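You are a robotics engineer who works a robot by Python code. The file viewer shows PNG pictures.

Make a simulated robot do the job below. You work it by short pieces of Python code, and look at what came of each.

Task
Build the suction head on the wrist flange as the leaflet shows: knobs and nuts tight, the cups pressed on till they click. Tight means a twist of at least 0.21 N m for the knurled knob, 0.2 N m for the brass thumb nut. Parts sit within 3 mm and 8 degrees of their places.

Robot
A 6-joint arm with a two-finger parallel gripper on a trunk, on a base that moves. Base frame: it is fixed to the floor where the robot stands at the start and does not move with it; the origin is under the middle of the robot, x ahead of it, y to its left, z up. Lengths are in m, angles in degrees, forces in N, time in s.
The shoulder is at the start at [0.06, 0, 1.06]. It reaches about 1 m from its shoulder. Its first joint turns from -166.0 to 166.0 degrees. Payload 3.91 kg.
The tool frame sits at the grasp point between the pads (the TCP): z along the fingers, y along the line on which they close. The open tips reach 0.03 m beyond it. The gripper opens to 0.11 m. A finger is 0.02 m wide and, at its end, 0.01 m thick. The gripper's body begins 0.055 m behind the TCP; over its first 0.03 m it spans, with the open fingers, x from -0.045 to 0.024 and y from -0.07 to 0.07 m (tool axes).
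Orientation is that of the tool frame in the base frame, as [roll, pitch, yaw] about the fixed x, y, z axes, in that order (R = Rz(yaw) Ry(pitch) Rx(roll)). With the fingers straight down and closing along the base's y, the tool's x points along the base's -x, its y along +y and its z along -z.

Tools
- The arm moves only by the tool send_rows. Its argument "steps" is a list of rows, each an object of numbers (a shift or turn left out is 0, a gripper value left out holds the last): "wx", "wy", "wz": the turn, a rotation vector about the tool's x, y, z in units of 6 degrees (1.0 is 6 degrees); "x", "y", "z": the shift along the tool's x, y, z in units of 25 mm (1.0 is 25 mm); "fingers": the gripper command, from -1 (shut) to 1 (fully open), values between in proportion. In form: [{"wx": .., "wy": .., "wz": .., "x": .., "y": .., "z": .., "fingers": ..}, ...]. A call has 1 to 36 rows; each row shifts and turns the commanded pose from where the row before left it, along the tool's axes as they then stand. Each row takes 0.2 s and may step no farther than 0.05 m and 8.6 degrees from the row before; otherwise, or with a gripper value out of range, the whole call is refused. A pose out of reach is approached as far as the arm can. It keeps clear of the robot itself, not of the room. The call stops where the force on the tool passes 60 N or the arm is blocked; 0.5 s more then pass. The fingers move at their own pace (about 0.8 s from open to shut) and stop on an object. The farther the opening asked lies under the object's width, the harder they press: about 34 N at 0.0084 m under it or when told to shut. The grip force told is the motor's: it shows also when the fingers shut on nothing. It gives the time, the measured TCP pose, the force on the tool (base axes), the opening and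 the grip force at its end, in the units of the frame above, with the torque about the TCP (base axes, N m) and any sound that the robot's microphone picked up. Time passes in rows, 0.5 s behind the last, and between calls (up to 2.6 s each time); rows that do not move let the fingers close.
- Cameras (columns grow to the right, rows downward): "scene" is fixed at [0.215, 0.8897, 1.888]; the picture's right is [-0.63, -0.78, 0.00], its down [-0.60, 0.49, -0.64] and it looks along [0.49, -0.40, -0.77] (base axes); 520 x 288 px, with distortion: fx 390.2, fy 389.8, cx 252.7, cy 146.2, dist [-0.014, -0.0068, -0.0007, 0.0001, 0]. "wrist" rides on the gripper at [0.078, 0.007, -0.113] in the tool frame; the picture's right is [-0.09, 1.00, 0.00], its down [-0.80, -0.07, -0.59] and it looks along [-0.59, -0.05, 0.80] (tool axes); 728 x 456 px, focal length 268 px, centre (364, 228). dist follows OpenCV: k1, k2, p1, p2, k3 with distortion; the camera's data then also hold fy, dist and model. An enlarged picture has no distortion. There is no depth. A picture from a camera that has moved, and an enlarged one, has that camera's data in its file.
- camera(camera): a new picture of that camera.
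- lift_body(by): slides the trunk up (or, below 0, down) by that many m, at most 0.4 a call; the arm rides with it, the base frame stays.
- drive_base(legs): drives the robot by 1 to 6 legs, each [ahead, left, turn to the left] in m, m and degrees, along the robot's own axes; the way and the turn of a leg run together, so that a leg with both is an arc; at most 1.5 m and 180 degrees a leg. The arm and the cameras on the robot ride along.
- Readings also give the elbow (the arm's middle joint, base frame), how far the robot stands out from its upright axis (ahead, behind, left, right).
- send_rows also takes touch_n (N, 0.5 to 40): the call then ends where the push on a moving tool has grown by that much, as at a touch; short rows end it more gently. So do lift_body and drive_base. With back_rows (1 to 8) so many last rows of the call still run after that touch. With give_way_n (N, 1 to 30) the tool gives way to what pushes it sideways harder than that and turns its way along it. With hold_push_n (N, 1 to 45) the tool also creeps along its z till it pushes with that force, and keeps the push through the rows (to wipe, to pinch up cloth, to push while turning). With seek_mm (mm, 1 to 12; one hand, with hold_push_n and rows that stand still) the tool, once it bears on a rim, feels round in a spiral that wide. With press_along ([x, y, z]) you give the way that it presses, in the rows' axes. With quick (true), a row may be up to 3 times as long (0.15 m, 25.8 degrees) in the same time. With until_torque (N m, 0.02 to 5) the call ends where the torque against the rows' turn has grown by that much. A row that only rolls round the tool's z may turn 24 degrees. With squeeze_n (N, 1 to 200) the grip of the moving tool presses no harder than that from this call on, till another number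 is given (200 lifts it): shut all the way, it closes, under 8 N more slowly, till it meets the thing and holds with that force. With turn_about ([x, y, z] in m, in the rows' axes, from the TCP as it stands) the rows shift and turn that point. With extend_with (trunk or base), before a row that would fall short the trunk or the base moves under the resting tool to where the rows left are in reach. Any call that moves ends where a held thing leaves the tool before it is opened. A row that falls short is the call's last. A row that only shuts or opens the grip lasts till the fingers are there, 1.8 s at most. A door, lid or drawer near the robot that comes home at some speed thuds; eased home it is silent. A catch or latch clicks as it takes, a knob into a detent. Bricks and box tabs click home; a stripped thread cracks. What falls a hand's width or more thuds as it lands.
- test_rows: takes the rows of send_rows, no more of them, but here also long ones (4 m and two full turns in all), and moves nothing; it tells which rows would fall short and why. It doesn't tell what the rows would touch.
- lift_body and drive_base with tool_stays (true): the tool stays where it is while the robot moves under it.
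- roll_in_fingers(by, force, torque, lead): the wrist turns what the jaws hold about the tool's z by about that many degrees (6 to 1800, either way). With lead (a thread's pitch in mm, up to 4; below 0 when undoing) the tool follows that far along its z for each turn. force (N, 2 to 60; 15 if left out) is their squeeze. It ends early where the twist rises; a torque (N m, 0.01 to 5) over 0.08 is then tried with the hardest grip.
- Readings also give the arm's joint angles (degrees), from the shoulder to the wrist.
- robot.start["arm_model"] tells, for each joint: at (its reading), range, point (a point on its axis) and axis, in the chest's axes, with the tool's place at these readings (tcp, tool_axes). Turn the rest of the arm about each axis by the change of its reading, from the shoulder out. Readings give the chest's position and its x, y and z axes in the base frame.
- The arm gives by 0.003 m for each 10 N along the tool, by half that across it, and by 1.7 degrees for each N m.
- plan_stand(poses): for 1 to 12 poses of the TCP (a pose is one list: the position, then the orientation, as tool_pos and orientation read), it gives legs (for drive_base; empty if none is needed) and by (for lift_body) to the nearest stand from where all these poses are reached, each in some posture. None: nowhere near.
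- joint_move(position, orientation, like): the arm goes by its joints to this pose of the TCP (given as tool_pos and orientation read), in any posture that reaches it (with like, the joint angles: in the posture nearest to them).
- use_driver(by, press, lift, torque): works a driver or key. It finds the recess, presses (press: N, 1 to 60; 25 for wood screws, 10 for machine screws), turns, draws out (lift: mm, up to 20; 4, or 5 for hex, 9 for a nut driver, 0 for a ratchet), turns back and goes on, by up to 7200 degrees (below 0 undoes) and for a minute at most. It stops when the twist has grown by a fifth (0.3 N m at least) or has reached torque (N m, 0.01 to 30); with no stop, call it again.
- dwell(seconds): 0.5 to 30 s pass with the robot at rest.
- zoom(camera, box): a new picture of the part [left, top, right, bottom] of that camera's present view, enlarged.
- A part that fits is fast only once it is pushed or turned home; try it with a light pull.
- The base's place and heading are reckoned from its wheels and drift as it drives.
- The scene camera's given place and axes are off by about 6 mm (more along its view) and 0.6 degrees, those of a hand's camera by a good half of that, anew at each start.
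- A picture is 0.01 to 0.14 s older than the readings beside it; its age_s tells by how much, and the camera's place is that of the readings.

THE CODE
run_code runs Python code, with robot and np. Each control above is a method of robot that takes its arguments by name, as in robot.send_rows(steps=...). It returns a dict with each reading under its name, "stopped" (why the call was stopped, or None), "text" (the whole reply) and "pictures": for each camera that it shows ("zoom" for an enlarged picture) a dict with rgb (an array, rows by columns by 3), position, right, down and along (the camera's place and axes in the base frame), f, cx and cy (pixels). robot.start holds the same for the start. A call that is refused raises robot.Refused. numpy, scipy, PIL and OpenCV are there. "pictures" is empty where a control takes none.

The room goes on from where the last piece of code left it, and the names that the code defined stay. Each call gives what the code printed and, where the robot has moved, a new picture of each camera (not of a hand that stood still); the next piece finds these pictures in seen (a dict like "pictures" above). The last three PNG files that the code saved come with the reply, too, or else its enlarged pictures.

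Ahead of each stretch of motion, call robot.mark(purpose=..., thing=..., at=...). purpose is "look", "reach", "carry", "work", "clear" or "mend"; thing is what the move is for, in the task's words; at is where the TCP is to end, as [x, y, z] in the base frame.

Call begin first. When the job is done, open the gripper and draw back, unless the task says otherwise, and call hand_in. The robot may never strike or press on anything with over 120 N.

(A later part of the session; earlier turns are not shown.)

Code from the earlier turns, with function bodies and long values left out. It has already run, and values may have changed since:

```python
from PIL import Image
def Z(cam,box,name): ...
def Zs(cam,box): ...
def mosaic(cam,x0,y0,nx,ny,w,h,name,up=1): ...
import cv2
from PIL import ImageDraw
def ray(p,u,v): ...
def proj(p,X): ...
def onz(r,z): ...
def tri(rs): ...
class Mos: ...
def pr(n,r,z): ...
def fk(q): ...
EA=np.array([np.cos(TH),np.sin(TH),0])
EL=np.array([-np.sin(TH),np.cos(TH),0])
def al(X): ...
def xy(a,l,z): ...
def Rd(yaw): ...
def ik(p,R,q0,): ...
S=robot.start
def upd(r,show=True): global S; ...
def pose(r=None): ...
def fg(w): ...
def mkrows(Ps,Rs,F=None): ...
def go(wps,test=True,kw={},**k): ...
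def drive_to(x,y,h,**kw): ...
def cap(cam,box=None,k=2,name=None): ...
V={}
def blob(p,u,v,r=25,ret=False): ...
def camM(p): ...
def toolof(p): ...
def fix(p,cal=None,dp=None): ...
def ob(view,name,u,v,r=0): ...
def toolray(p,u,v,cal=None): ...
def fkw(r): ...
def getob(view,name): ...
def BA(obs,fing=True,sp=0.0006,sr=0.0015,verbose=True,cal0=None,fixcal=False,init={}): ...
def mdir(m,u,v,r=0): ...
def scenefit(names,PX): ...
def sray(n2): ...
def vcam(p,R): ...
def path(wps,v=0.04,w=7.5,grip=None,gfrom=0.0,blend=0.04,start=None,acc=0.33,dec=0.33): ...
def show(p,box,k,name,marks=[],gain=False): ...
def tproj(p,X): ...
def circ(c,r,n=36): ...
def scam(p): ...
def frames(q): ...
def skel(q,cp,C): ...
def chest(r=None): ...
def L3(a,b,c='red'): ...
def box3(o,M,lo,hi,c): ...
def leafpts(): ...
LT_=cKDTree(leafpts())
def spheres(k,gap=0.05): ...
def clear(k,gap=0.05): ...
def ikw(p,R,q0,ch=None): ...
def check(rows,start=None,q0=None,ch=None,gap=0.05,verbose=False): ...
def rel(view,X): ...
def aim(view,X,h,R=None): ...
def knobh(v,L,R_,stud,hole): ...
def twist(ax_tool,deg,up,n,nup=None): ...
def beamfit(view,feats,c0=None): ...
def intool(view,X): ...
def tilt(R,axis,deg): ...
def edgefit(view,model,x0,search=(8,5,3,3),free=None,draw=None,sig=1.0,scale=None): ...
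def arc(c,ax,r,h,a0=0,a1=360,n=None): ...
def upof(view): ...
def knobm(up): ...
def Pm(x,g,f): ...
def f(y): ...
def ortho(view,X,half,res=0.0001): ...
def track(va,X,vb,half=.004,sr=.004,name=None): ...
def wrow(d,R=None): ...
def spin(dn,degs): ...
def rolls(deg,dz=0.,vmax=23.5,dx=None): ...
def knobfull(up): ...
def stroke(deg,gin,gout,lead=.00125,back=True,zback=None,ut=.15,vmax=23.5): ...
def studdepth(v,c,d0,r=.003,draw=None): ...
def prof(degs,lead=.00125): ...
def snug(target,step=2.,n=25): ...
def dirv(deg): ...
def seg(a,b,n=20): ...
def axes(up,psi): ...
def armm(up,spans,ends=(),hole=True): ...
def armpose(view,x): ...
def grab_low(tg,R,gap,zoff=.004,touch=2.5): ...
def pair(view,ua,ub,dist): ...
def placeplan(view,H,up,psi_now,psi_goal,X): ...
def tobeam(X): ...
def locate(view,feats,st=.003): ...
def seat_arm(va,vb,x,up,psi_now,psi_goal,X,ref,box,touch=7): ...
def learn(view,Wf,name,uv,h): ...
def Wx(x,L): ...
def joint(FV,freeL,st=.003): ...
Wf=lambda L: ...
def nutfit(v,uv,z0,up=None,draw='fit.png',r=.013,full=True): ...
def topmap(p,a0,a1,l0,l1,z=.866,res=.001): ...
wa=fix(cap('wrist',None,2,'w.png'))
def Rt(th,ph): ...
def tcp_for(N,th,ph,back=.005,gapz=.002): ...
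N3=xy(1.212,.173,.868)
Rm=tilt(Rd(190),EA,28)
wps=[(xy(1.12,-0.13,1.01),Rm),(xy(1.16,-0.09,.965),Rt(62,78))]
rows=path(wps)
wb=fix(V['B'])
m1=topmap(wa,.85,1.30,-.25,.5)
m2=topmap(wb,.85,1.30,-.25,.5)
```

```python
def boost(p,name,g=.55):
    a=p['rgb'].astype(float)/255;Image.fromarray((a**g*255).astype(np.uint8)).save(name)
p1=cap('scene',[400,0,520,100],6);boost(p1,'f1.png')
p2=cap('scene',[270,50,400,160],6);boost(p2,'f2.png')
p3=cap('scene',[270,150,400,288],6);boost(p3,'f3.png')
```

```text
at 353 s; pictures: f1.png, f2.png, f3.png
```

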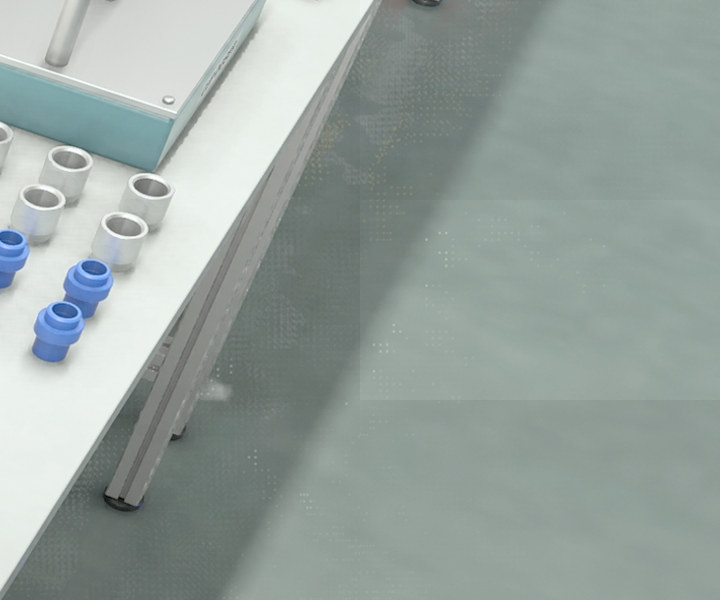

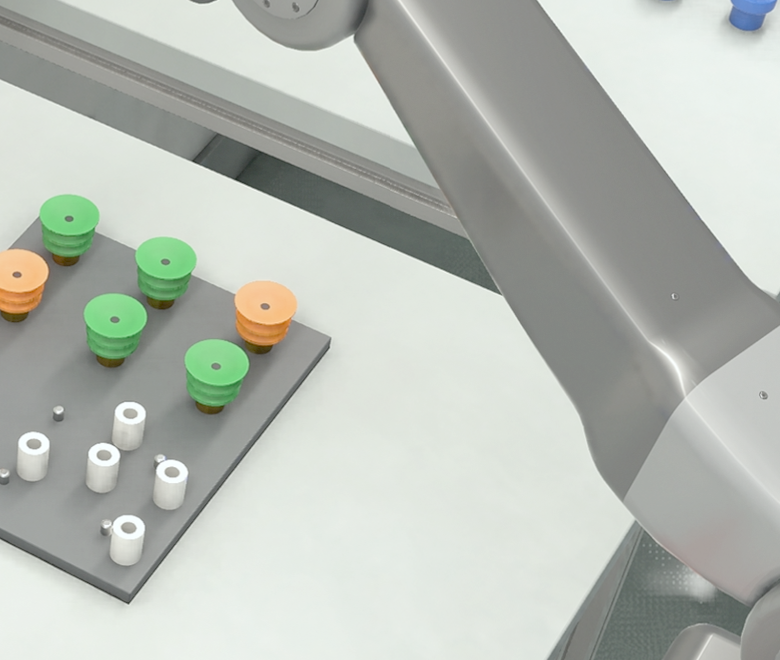

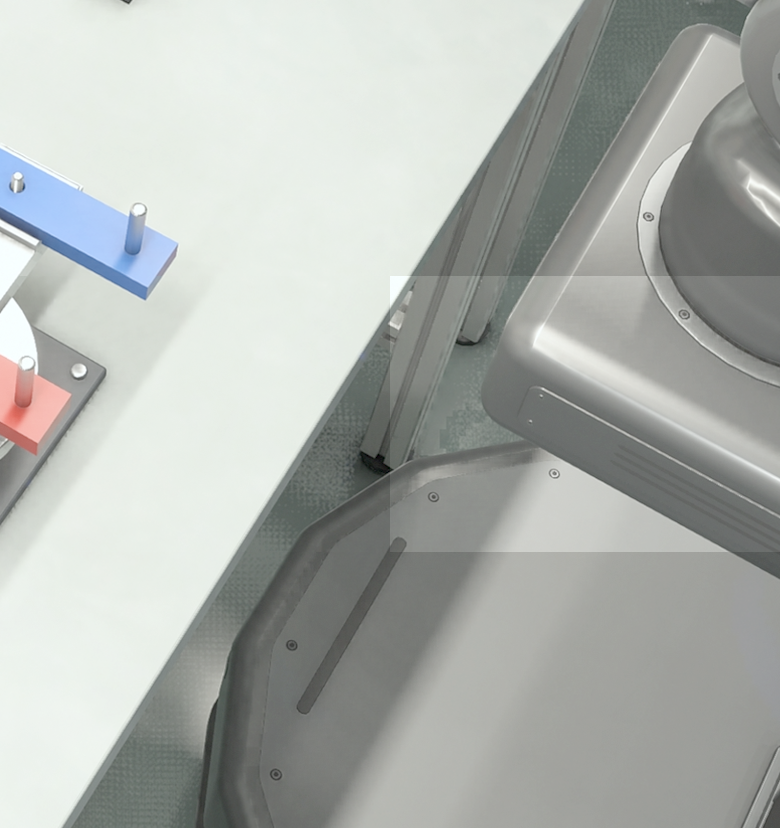

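```python
go([(xy(1.192,-0.075,.955),Rt(62,78))])
V['B2']=cap('wrist',[200,0,560,300],3,'w.png')
```

```text
t 354.1 stop None pos [1.164, 0.2766, 0.9542] ori [-179.8, -61.9, 94.8] F [-0.2, -0.1, 0.1] Tq [0.01, -0.03, 0.0] gap 0.045 0.0 q [14.6, 79.4, 0.0, 15.2, 61.7, 90.8, 84.3]
  > joints allow a turn about the tool's z of: [80.0, -250.0]
at 354 s; pictures: scene, wrist, w.png
```

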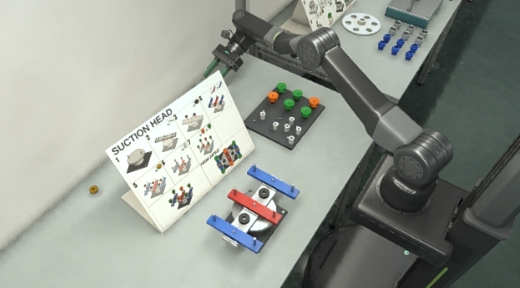

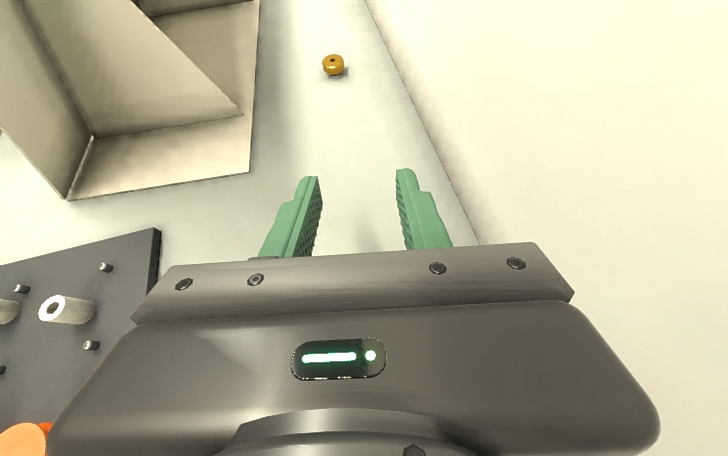

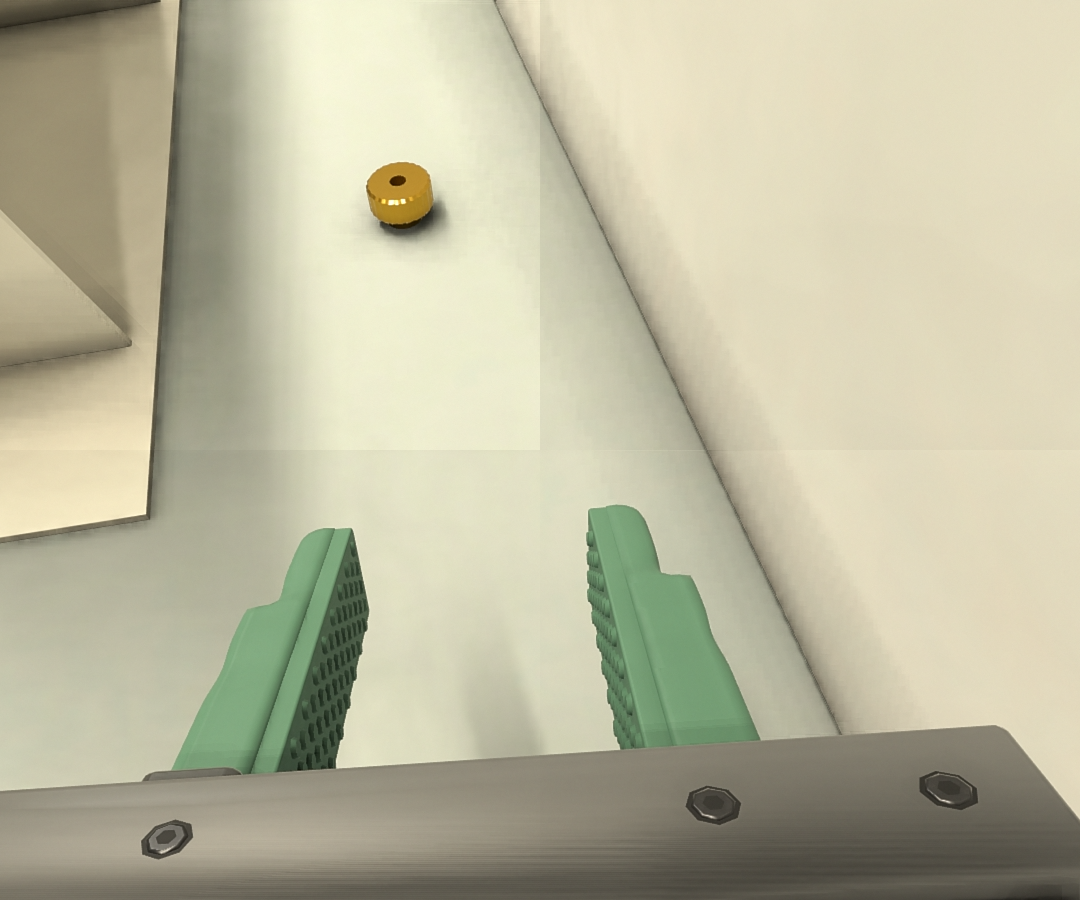

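```python
V['B3']=cap('wrist',[273,28,393,103],6,'n3.png')
wb=fix(V['B3'])
show(V['B3'],[270,130,450,310],5,'n3z.png',gain=99)
up=upof('B3');tp,tR=toolof(V['B3']);print(up,al(tp))
```

```text
[ 0.8814 -0.0042 -0.4724] [ 1.1939 -0.0749  0.9545]
at 354 s; pictures: n3.png, n3z.png
```

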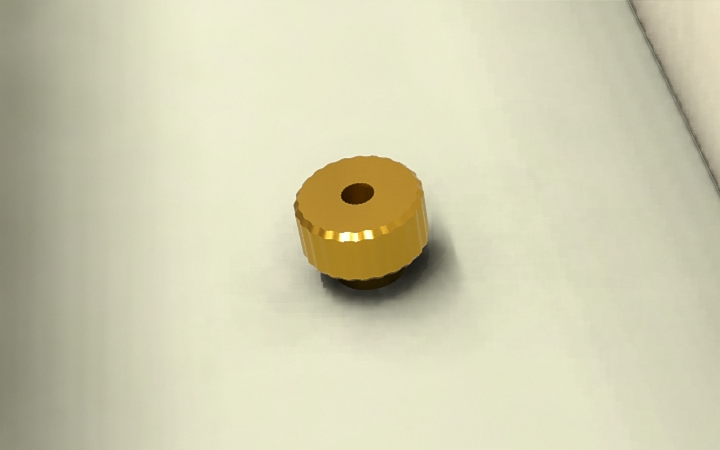

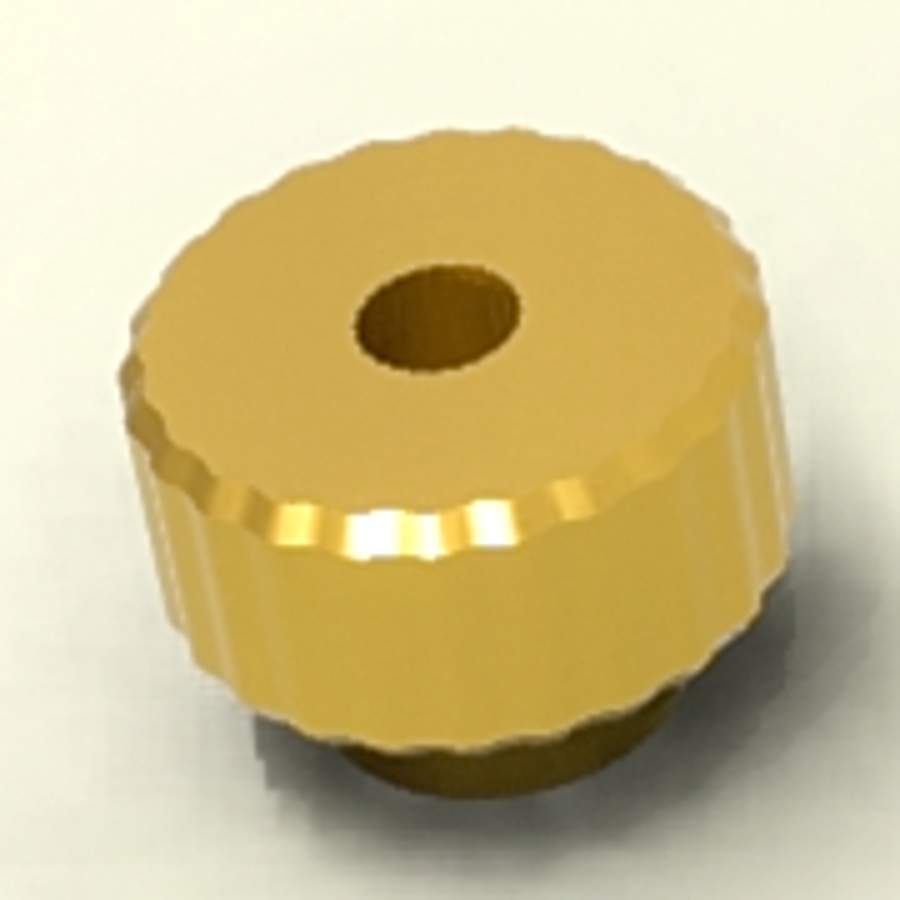

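```python
o,d=toolray(V['B3'],357.5,193.5)
def nutside(up): return lambda x:[arc(x[:3],up,x[3],0),arc(x[:3],up,.012,0,-60,60),arc(x[:3],up,.013,-.006,89,91,3) if 0 else arc(x[:3],up,.013,-.0012,130,230),arc(x[:3],up,.013,-x[4],130,230),arc(x[:3],up,x[5],-x[6],130,230)]
c0=intool('B3',onz(ray(wb,357.5,193.5),.877))
x=edgefit('B3',nutside(up),[*c0,.0034,.011,.008,.017],search=(4,3,2,2),draw='fit.png')
print(al(tp+tR@x[:3]))
```

```text
fit [ 0.0493 -0.0297  0.2687  0.0033  0.0116  0.0088  0.0173] sd [0.0001 0.0001 0.0007 0.     0.0001 0.0003 0.0003] n 181 / 200 med 0.24
[1.2178 0.1859 0.8711]
at 354 s; pictures: fit.png
```

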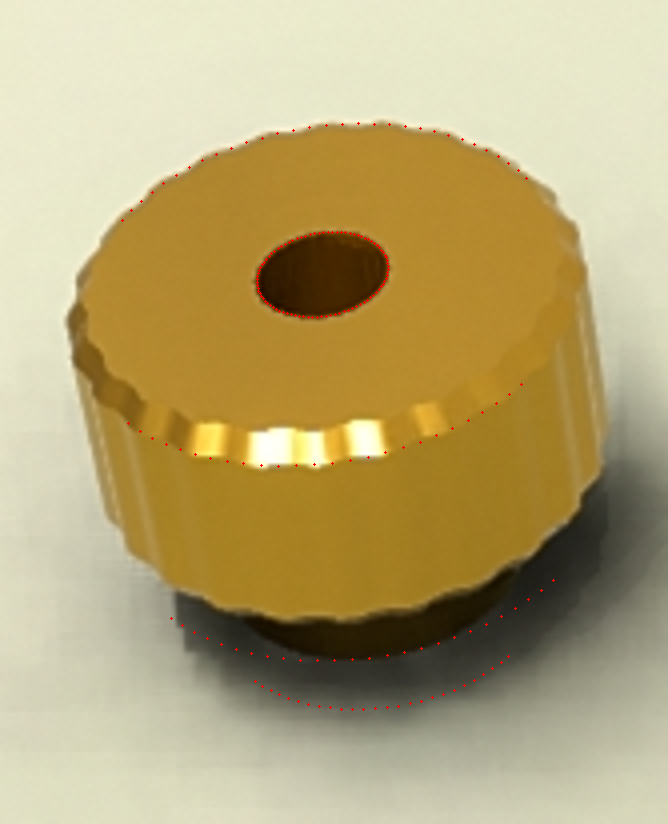

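```python
x=edgefit('B3',nutside(up),[*x[:3],.0034,.0094,.008,.0145],search=(3,2,2),draw='fit.png')
print(al(tp+tR@x[:3]))
```

```text
fit [ 0.0493 -0.0297  0.2689  0.0033  0.0095  0.0079  0.0152] sd [0.     0.     0.0005 0.     0.     0.0001 0.0001] n 199 / 200 med 0.25
[1.2178 0.186  0.8711]
at 354 s; pictures: fit.png
```

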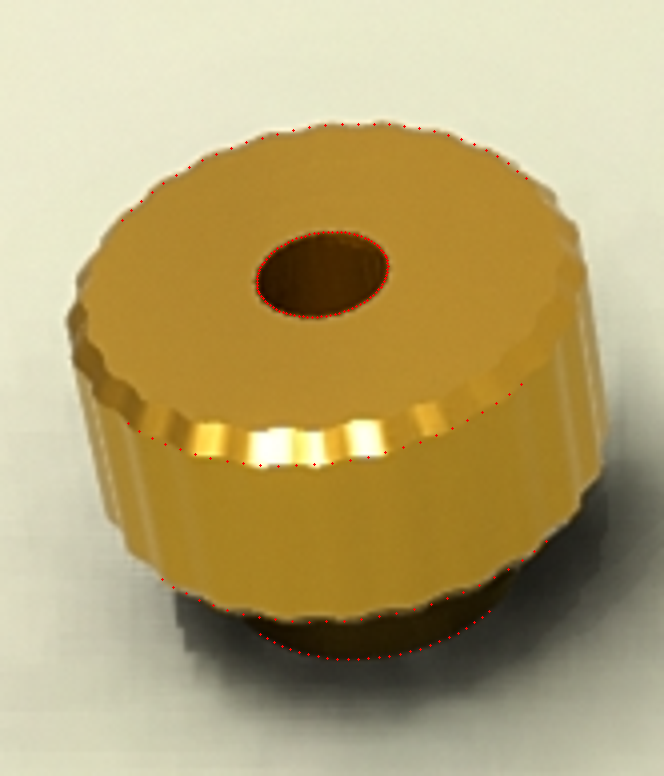

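```python
N3=onz(ray(wb,357.5,193.5),.875);print(al(N3))
G3,R3=tcp_for(N3,62,78);h3=np.cos(np.radians(78))*EA+np.sin(np.radians(78))*EL
pre=G3-h3*.07+[0,0,.022]
rows=path([(pre,R3)],v=.03);st,q=check(rows,gap=.045)
check(path([(G3,R3)],start=st,v=.015),start=st,q0=q,gap=.045)
go([(pre,R3)],v=.03)
V['B4']=cap('wrist',[298,80,418,155],6,'n3.png')
sa=cap('scene',[170,10,300,130],6,'s.png')
```

```text
[1.2173 0.1796 0.875 ]
rows 9 leaf/wall/table [(0.061, 'finger', 8), (0.041, 'body', 6), (0.032, 'body', 8)] ik 0.0 dq 2.5 q [ 2. 79.  0. 25. 64. 76. 82.]
rows 8 leaf/wall/table [(0.015, 'fore', 7), (0.026, 'body', 7), (0.01, 'body', 7)] ik 0.0 dq 1.0 q [-3. 83.  0. 20. 64. 71. 86.]
t 356.9 stop None pos [1.1211, 0.4383, 0.9044] ori [-179.8, -62.0, 94.9] F [0.6, -0.1, -0.3] Tq [0.01, 0.01, 0.01] gap 0.045 0.0 q [2.1, 78.8, 0.0, 24.6, 64.0, 75.7, 82.2]
  > joints allow a turn about the tool's z of: [90.0, -250.0]
at 357 s; pictures: scene, wrist, n3.png, s.png
```

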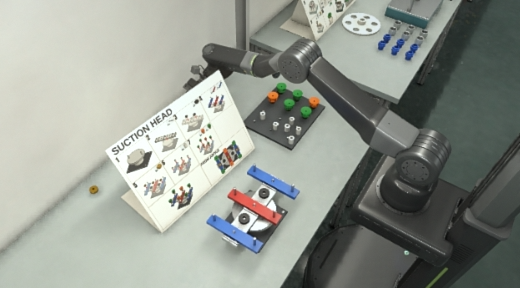

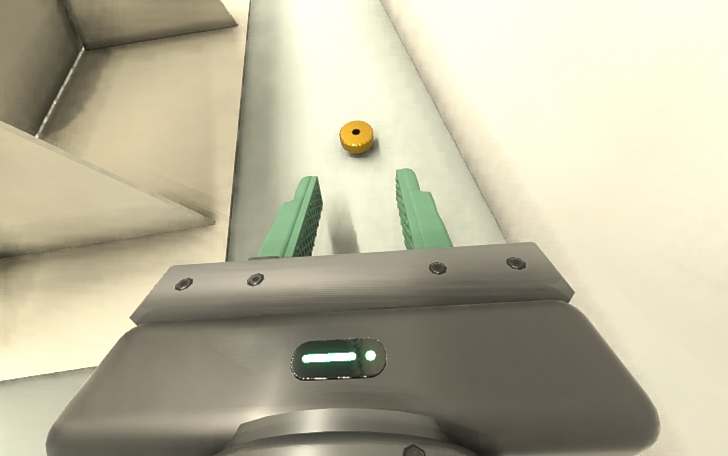

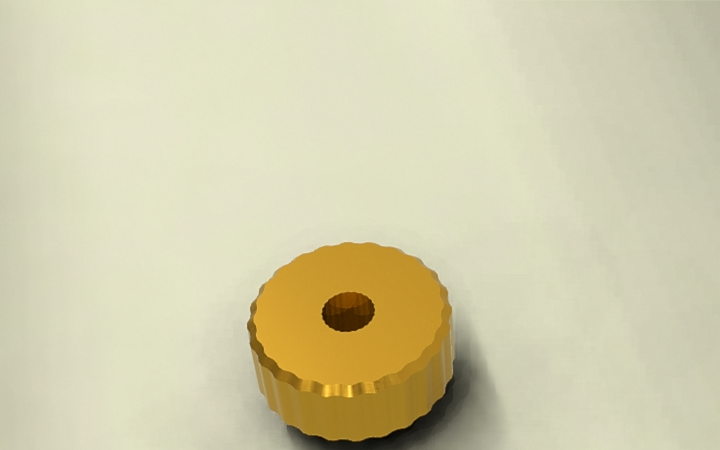

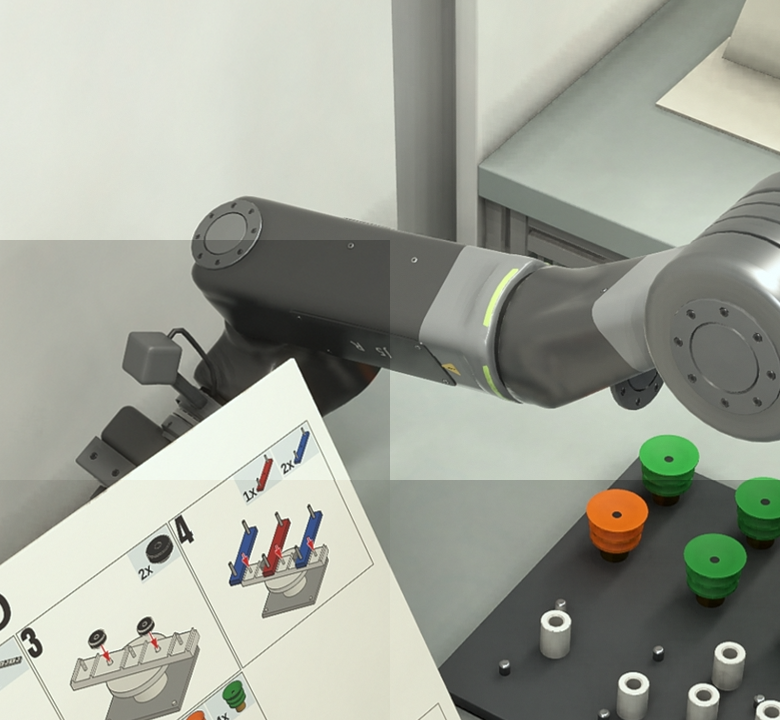

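```python
sc=scam(sa)
def overlay(sc,q,name,ch=None):
    im=Image.fromarray(sc['rgb']);d=ImageDraw.Draw(im)
    for c,r_,nm in spheres(skel(np.array(q,float),*(ch or chest())),.045):
        u,v=proj(sc,c);R_=sc['f']*r_/((c-sc['position'])@sc['along']);d.ellipse([u-R_,v-R_,u+R_,v+R_],outline='red')
    for P_ in LT_.data[::7]:
        u,v=proj(sc,P_);d.point([u,v],fill='blue')
    im.save(name)
overlay(sc,S['joint angles'],'ov.png')
V['B4']=cap('wrist',[298,100,418,175],6)
up=upof('B4');tp,tR=toolof(V['B4']);wb=fix(V['B4'])
c0=intool('B4',onz(ray(wb,348,312-120),.875))
x=edgefit('B4',lambda x:nutside(up)(x)[:4],[*c0,.0033,.0095,.008,.0152],search=(5,3,2,2),free=[0,1,2,3],draw='fit.png')
print(al(tp+tR@x[:3]),al(tp))
for th in (62,63,64):
  for ph in (78,82):
    G,R_=tcp_for(tp+tR@x[:3],th,ph);q,e=ikw(G,R_,S['joint angles']);k=skel(q,*chest());print(th,ph,clear(k,.045),al(k['J4']),al(k['Fw']))
```

```text
fit [ 0.0134 -0.0013  0.0963  0.0034  0.0095  0.008   0.0152] sd [0.0001 0.     0.0002 0.    ] n 168 / 174 med 0.26
[1.218  0.1841 0.8722] [1.2004 0.0945 0.9058]
62 78 [(0.011, 'fore'), (0.026, 'body'), (0.01, 'body')] [0.9488 0.0068 1.0902] [1.1877 0.0194 1.0385]
62 82 [(0.013, 'fore'), (0.02, 'body'), (0.01, 'body')] [0.9568 0.0058 1.0773] [1.1982 0.0179 1.0386]
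63 78 [(0.014, 'fore'), (0.026, 'body'), (0.009, 'body')] [0.949  0.0046 1.088 ] [1.1878 0.0163 1.0354]
63 82 [(0.016, 'fore'), (0.02, 'body'), (0.009, 'body')] [0.957  0.0036 1.0751] [1.1983 0.0148 1.0355]
64 78 [(0.016, 'fore'), (0.026, 'body'), (0.007, 'body')] [0.9493 0.0025 1.0858] [1.1879 0.0132 1.0323]
64 82 [(0.019, 'fore'), (0.02, 'body'), (0.007, 'body')] [0.9573 0.0015 1.0728] [1.1985 0.0117 1.0324]
at 357 s; pictures: ov.png, fit.png
```

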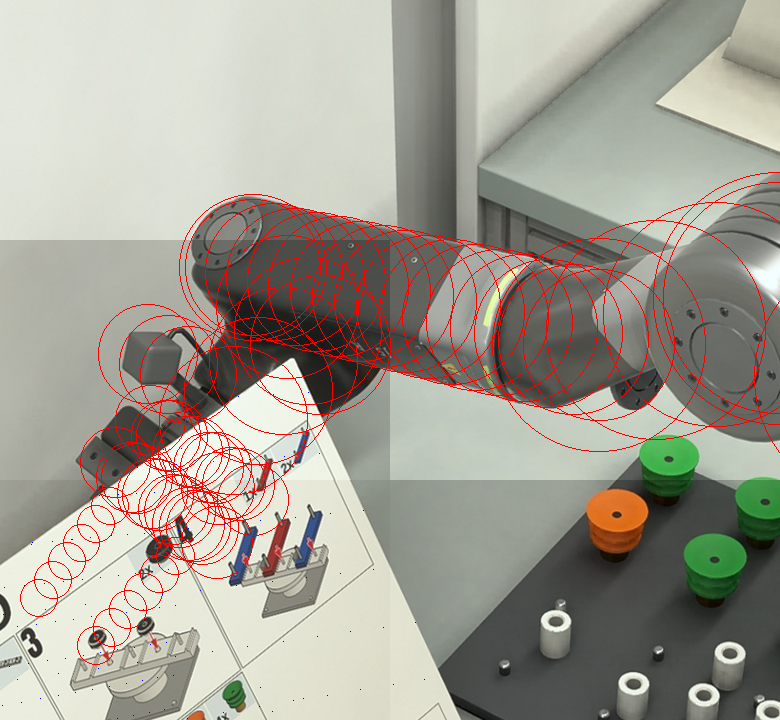

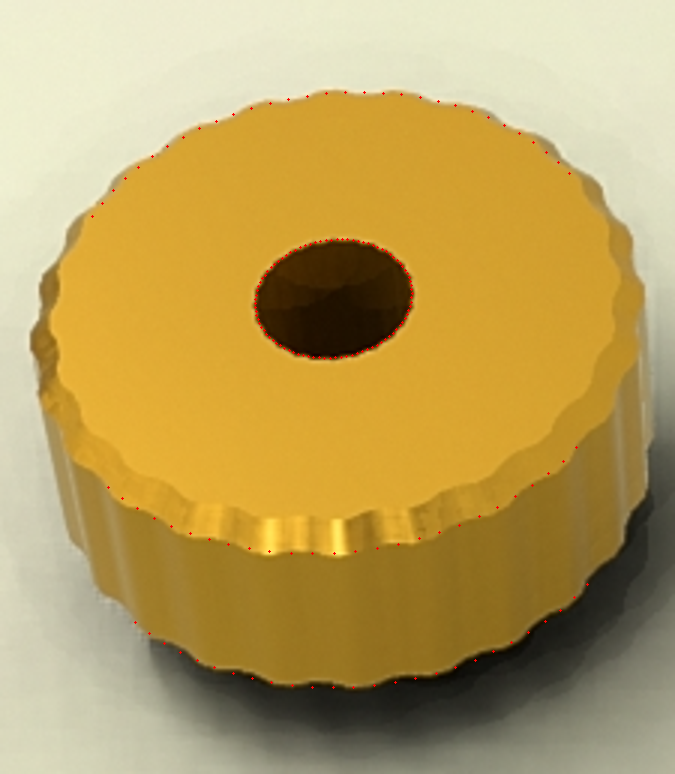

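```python
N3=onz(ray(wb,*tproj(V['B4'],x[:3])),.8745);print(al(N3))
G3,R3=tcp_for(N3,63.5,80,back=.005,gapz=.0025);h3=np.cos(np.radians(80))*EA+np.sin(np.radians(80))*EL
G3=rel('B4',G3)
wps=[(G3-h3*.028+[0,0,.004],R3),(G3,None)]
check(path(wps,v=.012,blend=.012),gap=.045)
go(wps,v=.012,blend=.012,kw=dict(touch_n=8))
V['B5']=cap('wrist',[298,130,418,240],6,'n3.png')
sa=cap('scene',[170,10,300,130],6,'s.png')
```

```text
[1.2177 0.1818 0.8745]
rows 9 leaf/wall/table [(0.018, 'fore', 8), (0.024, 'body', 7), (0.007, 'body', 7)] ik 0.0 dq 1.4 q [-3. 84.  0. 17. 65. 74. 85.]
t 360.5 stop None pos [1.1109, 0.5092, 0.884] ori [179.2, -63.3, 97.3] F [0.4, -0.3, 0.4] Tq [-0.01, 0.01, -0.02] gap 0.045 0.0 q [-3.0, 83.2, 0.0, 18.8, 65.4, 73.2, 84.2]
  > joints allow a turn about the tool's z of: [80.0, -250.0]
at 360 s; pictures: scene, wrist, n3.png, s.png
```

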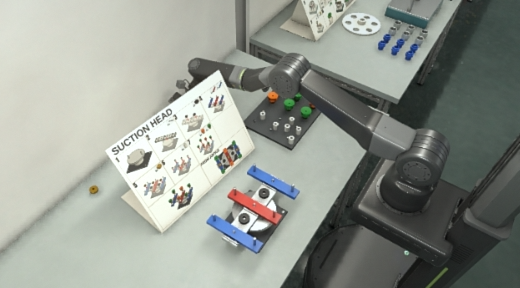

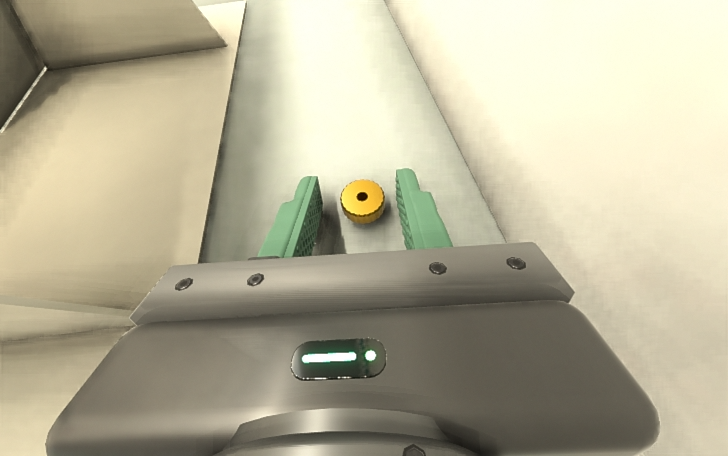

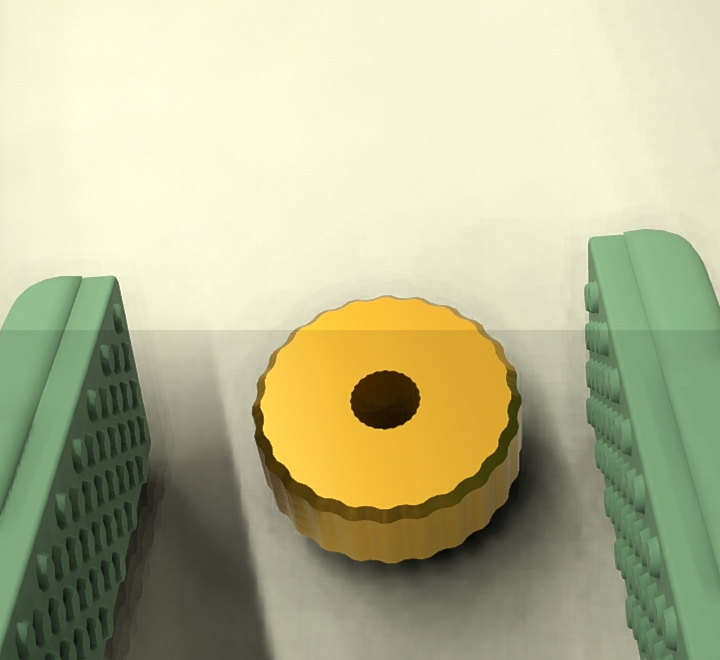

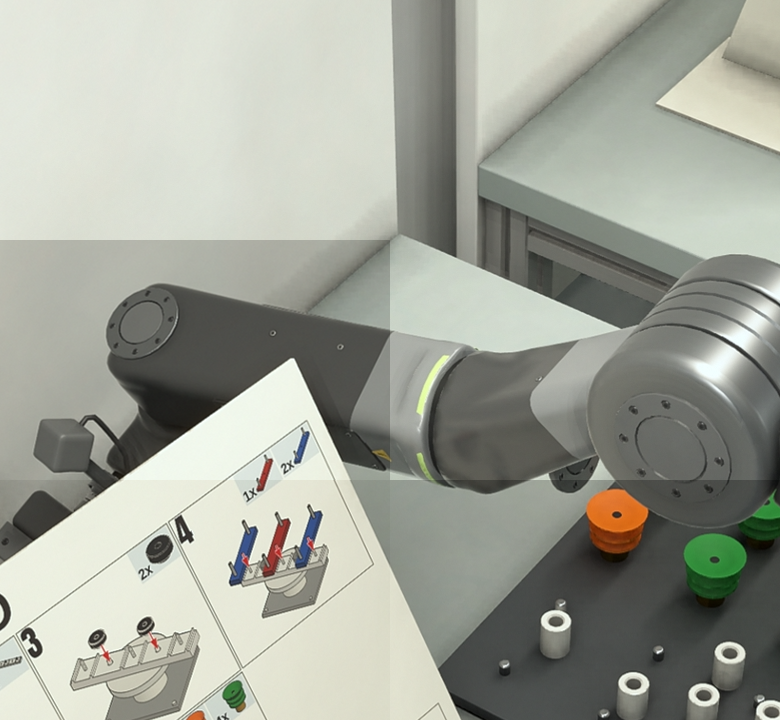

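```python
def nutside(up): return lambda x:[arc(x[:3],up,x[3],0),arc(x[:3],up,.0118,0,-60,60),arc(x[:3],up,.0128,-.0012,100,260),arc(x[:3],up,.0128,-.0093,130,230)]
def sidefit(v,uv,z0,up=None,draw='fit.png'):
    up=upof(v) if up is None else up
    o,d=toolray(V[v],*uv);c0=o+d*(z0-o[2])/d[2]
    x=edgefit(v,nutside(up),[*c0,.0033],search=(8,5,3,2),draw=draw)
    tp,tR=toolof(V[v]);print('top',x[:3],'head centre',x[:3]-up*.005,'world',al(tp+tR@x[:3]));return x
x=sidefit('B5',(385,400),.021)
```

```text
fit [-0.0003  0.0024  0.0201  0.0033] sd [0.0001 0.     0.0001 0.    ] n 162 / 189 med 0.49
top [-0.0003  0.0024  0.0201] head centre [-0.0048  0.0024  0.0224] world [1.2165 0.1812 0.8753]
at 360 s; pictures: fit.png
```

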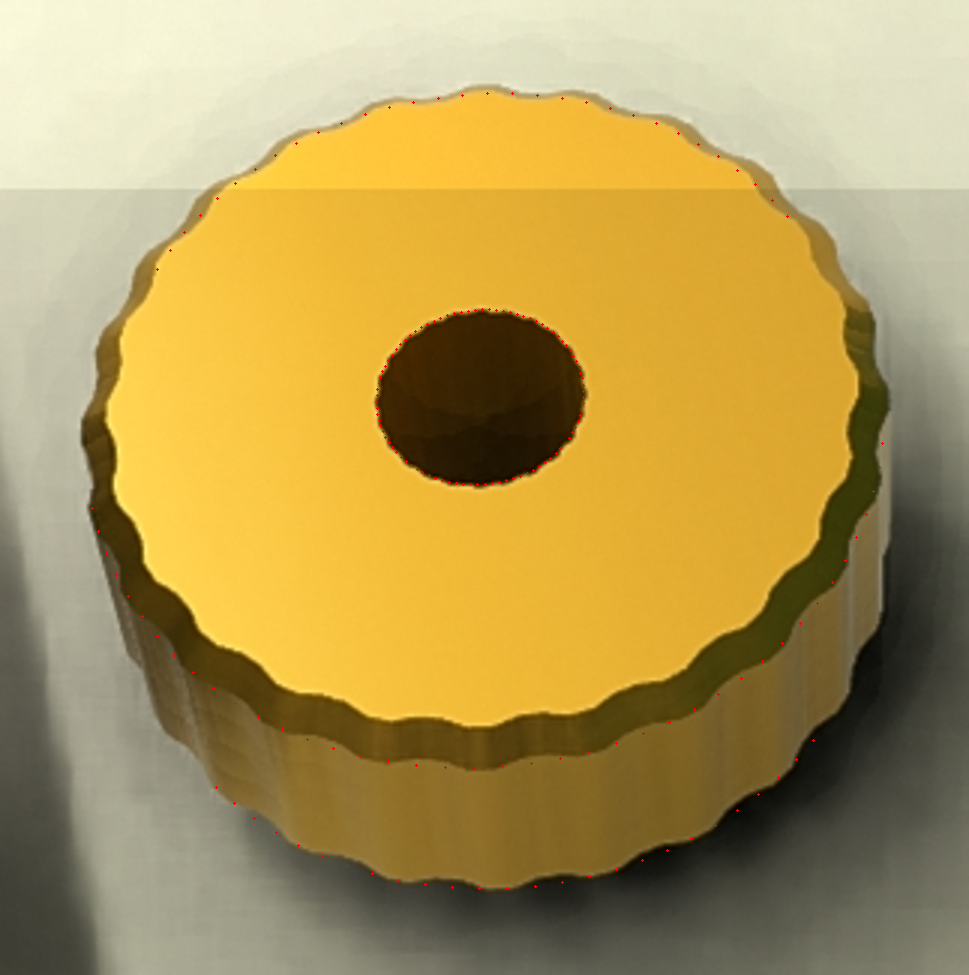

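```python
upd(robot.send_rows(steps=[{'y':.002/.025,'fingers':-1},{'fingers':-1}],squeeze_n=12))
V['B6']=cap('wrist',[298,160,418,235],6,'n3.png')
x=sidefit('B6',(355,220),.021)
```

```text
t 361.8 stop None pos [1.1142, 0.5112, 0.8845] ori [179.3, -63.3, 97.4] F [0.8, 0.4, 0.2] Tq [-0.04, 0.05, 0.01] gap 0.0297 0.1 q [-3.0, 83.6, 0.0, 17.9, 65.3, 73.5, 84.7]
  > joints allow a turn about the tool's z of: [80.0, -250.0]
fit [-0.0011 -0.0001  0.021   0.0026] sd [0.0002 0.     0.0003 0.    ] n 49 / 189 med 0.7
top [-0.0011 -0.0001  0.021 ] head centre [-0.0055 -0.0001  0.0232] world [1.2169 0.1819 0.8745]
at 362 s; pictures: scene, wrist, n3.png, fit.png
```

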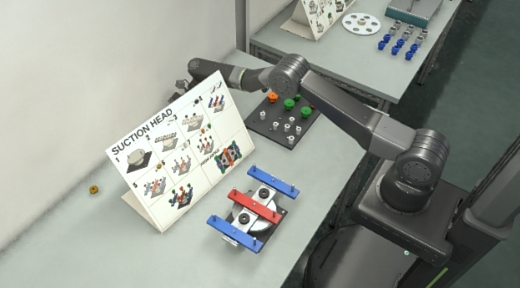

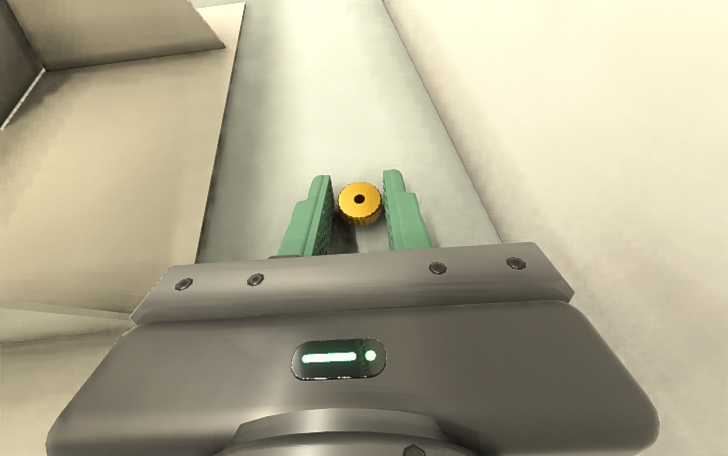

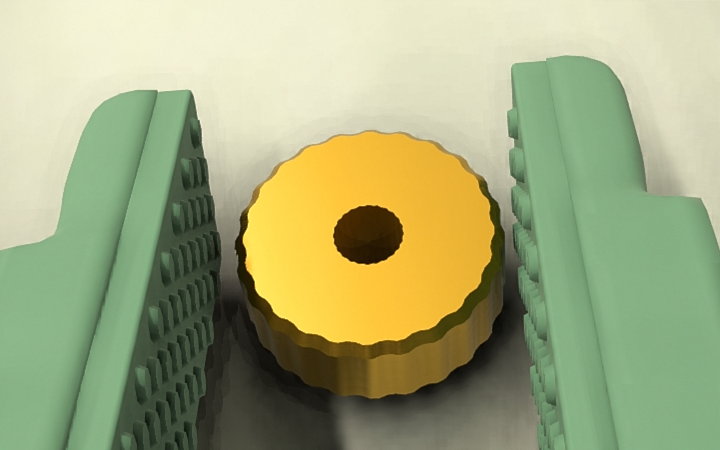

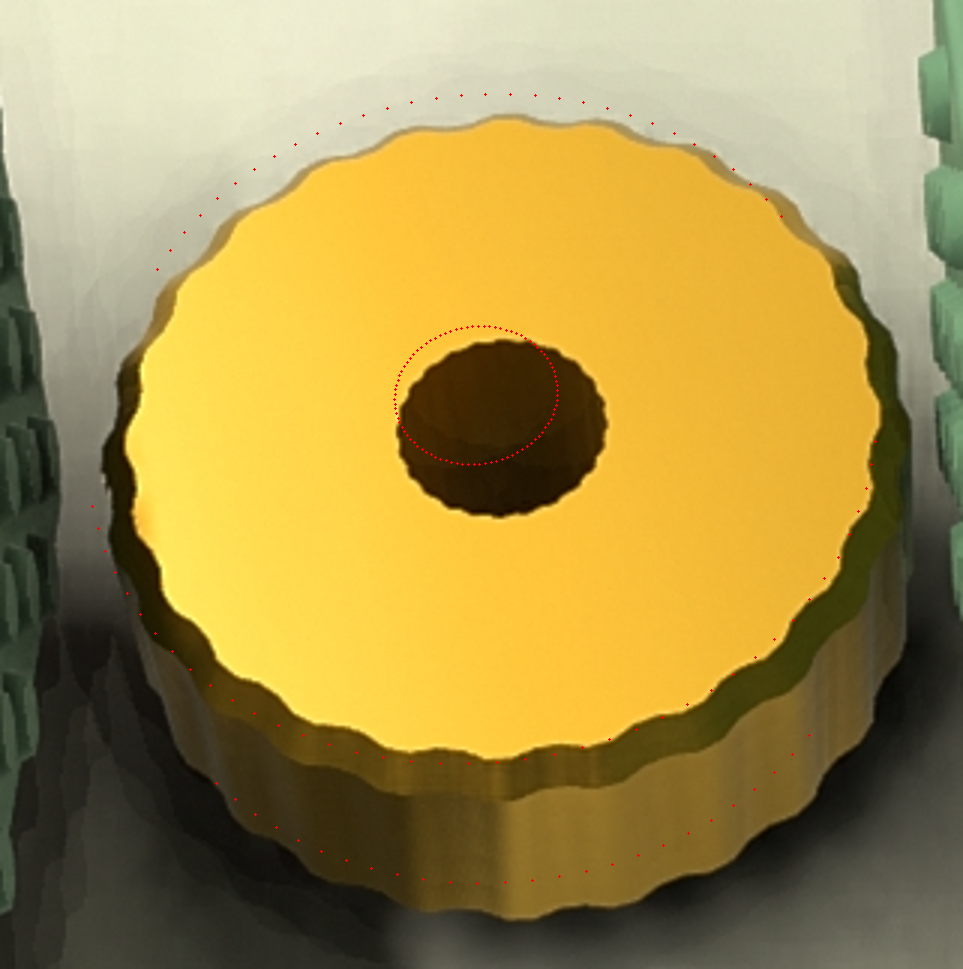

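```python
def holepx(p,guess,r=45):
    im=p['rgb'].astype(float).sum(-1);u,v=map(int,guess);pa=im[v-r:v+r+1,u-r:u+r+1]
    m=(pa<(pa.min()+np.percentile(pa,85))/2).astype(np.uint8);n,lab,st,ce=cv2.connectedComponentsWithStats(m)
    i=1+int(np.argmin([np.hypot(*(ce[j]-r))+(1000 if st[j,4]<100 else 0) for j in range(1,n)]));return ce[i]+[u-r,v-r]
x=sidefit('B6',holepx(V['B6'],(360,230)),.021,draw=None)
upd(robot.send_rows(steps=[{'fingers':-1}]))
V['B7']=cap('wrist',[298,160,418,235],6,'n3.png')
x=sidefit('B7',holepx(V['B7'],(360,230)),.021,draw=None)
```

```text
fit [-0.0011  0.0008  0.0189  0.0033] sd [0.0001 0.     0.0001 0.    ] n 165 / 189 med 0.41
top [-0.0011  0.0008  0.0189] head centre [-0.0056  0.0007  0.0212] world [1.2174 0.18   0.8754]
t 362.4 stop None pos [1.114, 0.5112, 0.8848] ori [179.4, -63.3, 97.3] F [-0.2, 0.2, 0.3] Tq [0.01, -0.02, 0.0] gap 0.025 9.8 q [-3.0, 83.6, 0.0, 18.0, 65.4, 73.4, 84.6]
  > mean force: [0.26, -0.34, 0.37]
  > joints allow a turn about the tool's z of: [80.0, -250.0]
fit [-0.0011  0.0001  0.0193  0.0033] sd [0.0001 0.     0.0002 0.    ] n 164 / 189 med 0.49
top [-0.0011  0.0001  0.0193] head centre [-0.0056  0.      0.0216] world [1.2166 0.1805 0.8756]
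at 362 s; pictures: scene, wrist, n3.png
```

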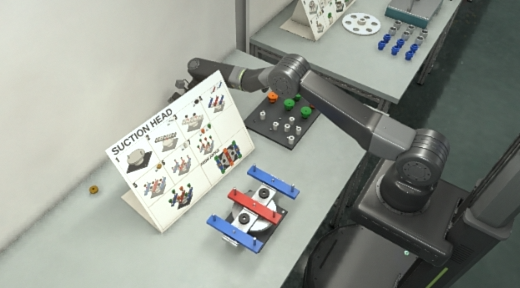

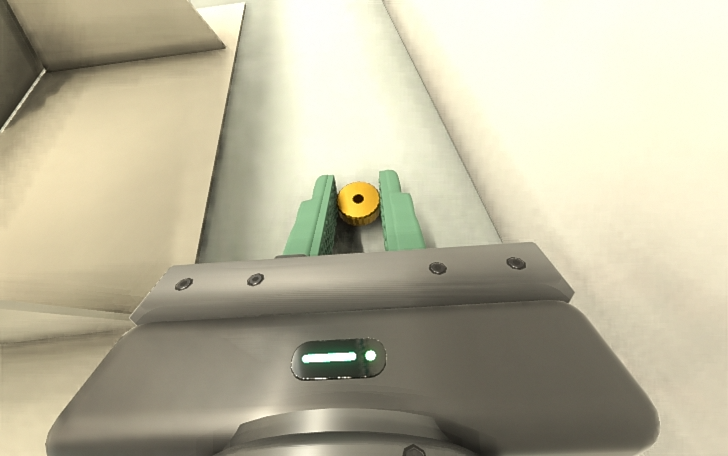

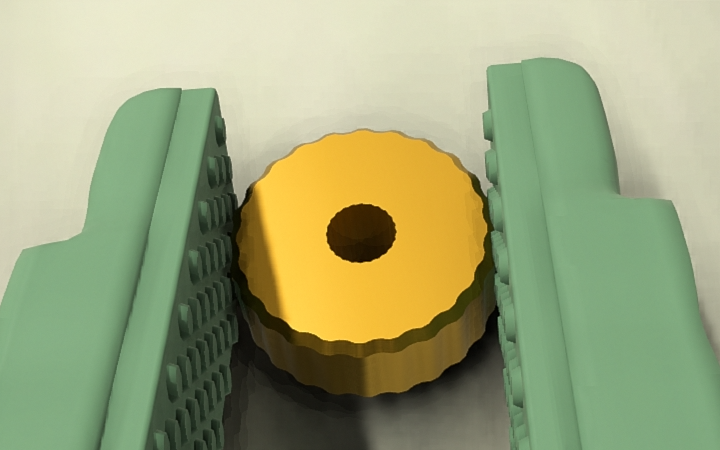

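```python
p0,R0_=pose()
SET=xy(1.135,-0.13,p0[2])
robot.mark(purpose='carry',thing='brass thumb nut out from behind the leaflet',at=[float(v) for v in SET])
wps=[(p0-h3*.008+[0,0,.006],None),(p0-h3*.10+[0,0,.007],None)]
check(path(wps,v=.015,blend=.005,acc=.25),gap=.026)
go(wps,v=.015,blend=.005,acc=.25)
V['B8']=cap('wrist',[298,160,418,235],6,'n3.png')
x=sidefit('B8',holepx(V['B8'],(360,230)),.021,draw=None)
```

```text
rows 10 leaf/wall/table [(0.018, 'fore', 0), (0.024, 'body', 0), (0.01, 'body', 0)] ik 0.0 dq 1.1 q [ 4. 81.  0. 22. 65. 79. 80.]
t 364.8 stop None pos [1.1251, 0.4117, 0.8923] ori [179.5, -63.3, 97.2] F [0.2, 1.1, -0.9] Tq [0.01, 0.01, 0.01] gap 0.025 9.9 q [4.5, 81.1, 0.0, 22.6, 64.9, 79.3, 79.7]
  > joints allow a turn about the tool's z of: [90.0, -250.0]
fit [-0.0011  0.0001  0.0193  0.0033] sd [0.0001 0.     0.0002 0.    ] n 165 / 189 med 0.51
top [-0.0011  0.0001  0.0193] head centre [-0.0056  0.0001  0.0215] world [1.1997 0.0823 0.8823]
at 365 s; pictures: scene, wrist, n3.png
```

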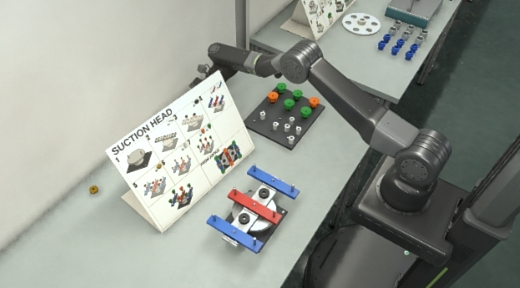

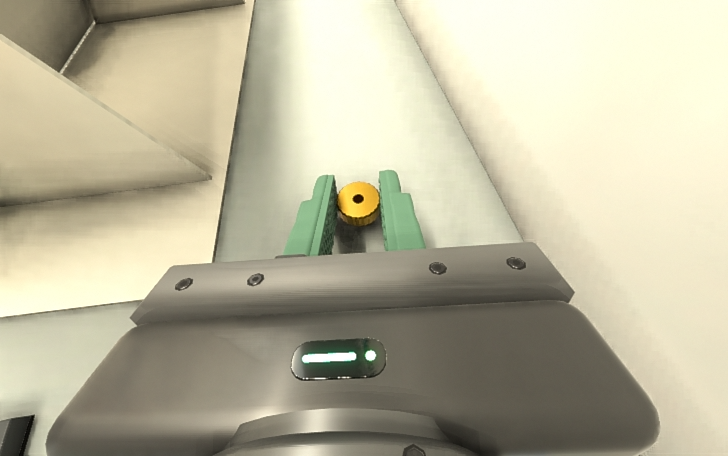

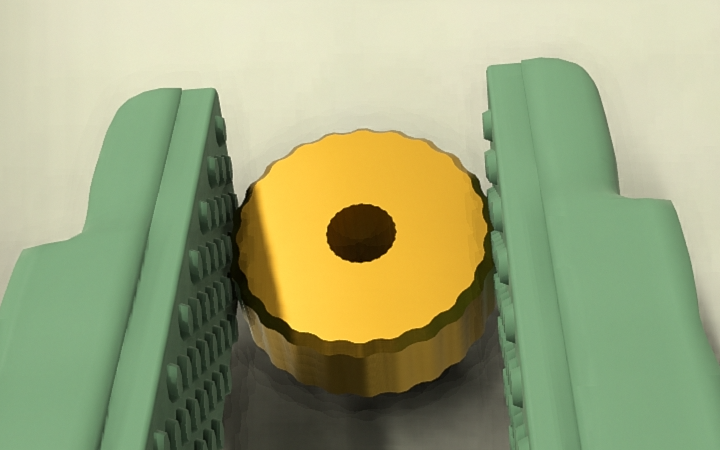

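```python
p1,_=pose()
SET=xy(1.145,-0.135,p0[2]+.0002)
wps=[(SET+h3*.012+[0,0,.008],None),(SET+[0,0,.003],None)]
st,q=check(path(wps,v=.028,blend=.008,acc=.3),gap=.026)
go(wps,v=.028,blend=.008,acc=.3)
r=upd(robot.send_rows(steps=[wrow([0,0,-.0015])]*4,touch_n=4))
V['B9']=cap('wrist',[298,160,418,235],6,'n3.png')
x=sidefit('B9',holepx(V['B9'],(360,230)),.021,draw=None)
```

```text
rows 11 leaf/wall/table [(0.062, 'finger', 2), (0.043, 'body', 0), (0.012, 'body', 10)] ik 0.0 dq 1.9 q [20. 82.  0. 21. 62. 93. 73.]
t 368.1 stop None pos [1.1375, 0.2032, 0.8871] ori [179.7, -63.4, 97.5] F [0.4, 0.3, -0.8] Tq [0.02, -0.01, 0.01] gap 0.025 10.3 q [20.3, 82.7, 0.0, 19.9, 61.6, 93.8, 73.5]
  > joints allow a turn about the tool's z of: [90.0, -240.0]
t 369.6 stop stopped in row 4: the force on the tool changed by as much as was asked; the commanded pose now lies on the row's line, as far along as the tool got pos [1.1371, 0.204, 0.8837] ori [179.7, -63.6, 97.4] F [-0.4, 0.2, 0.2] Tq [-0.03, -0.02, 0.01] gap 0.025 9.8 q [20.2, 83.0, 0.0, 19.7, 61.7, 93.8, 73.5]
  > joints allow a turn about the tool's z of: [90.0, -240.0]
  > stopped in row 4: the force on the tool changed by as much as was asked; the commanded pose now lies on the row's line, as far along as the tool got
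fit [-0.001   0.0001  0.0191  0.0033] sd [0.0001 0.     0.0001 0.    ] n 163 / 189 med 0.48
top [-0.001   0.0001  0.0191] head centre [-0.0055  0.0001  0.0214] world [ 1.1508 -0.1194  0.8748]
at 370 s; pictures: scene, wrist, n3.png
```

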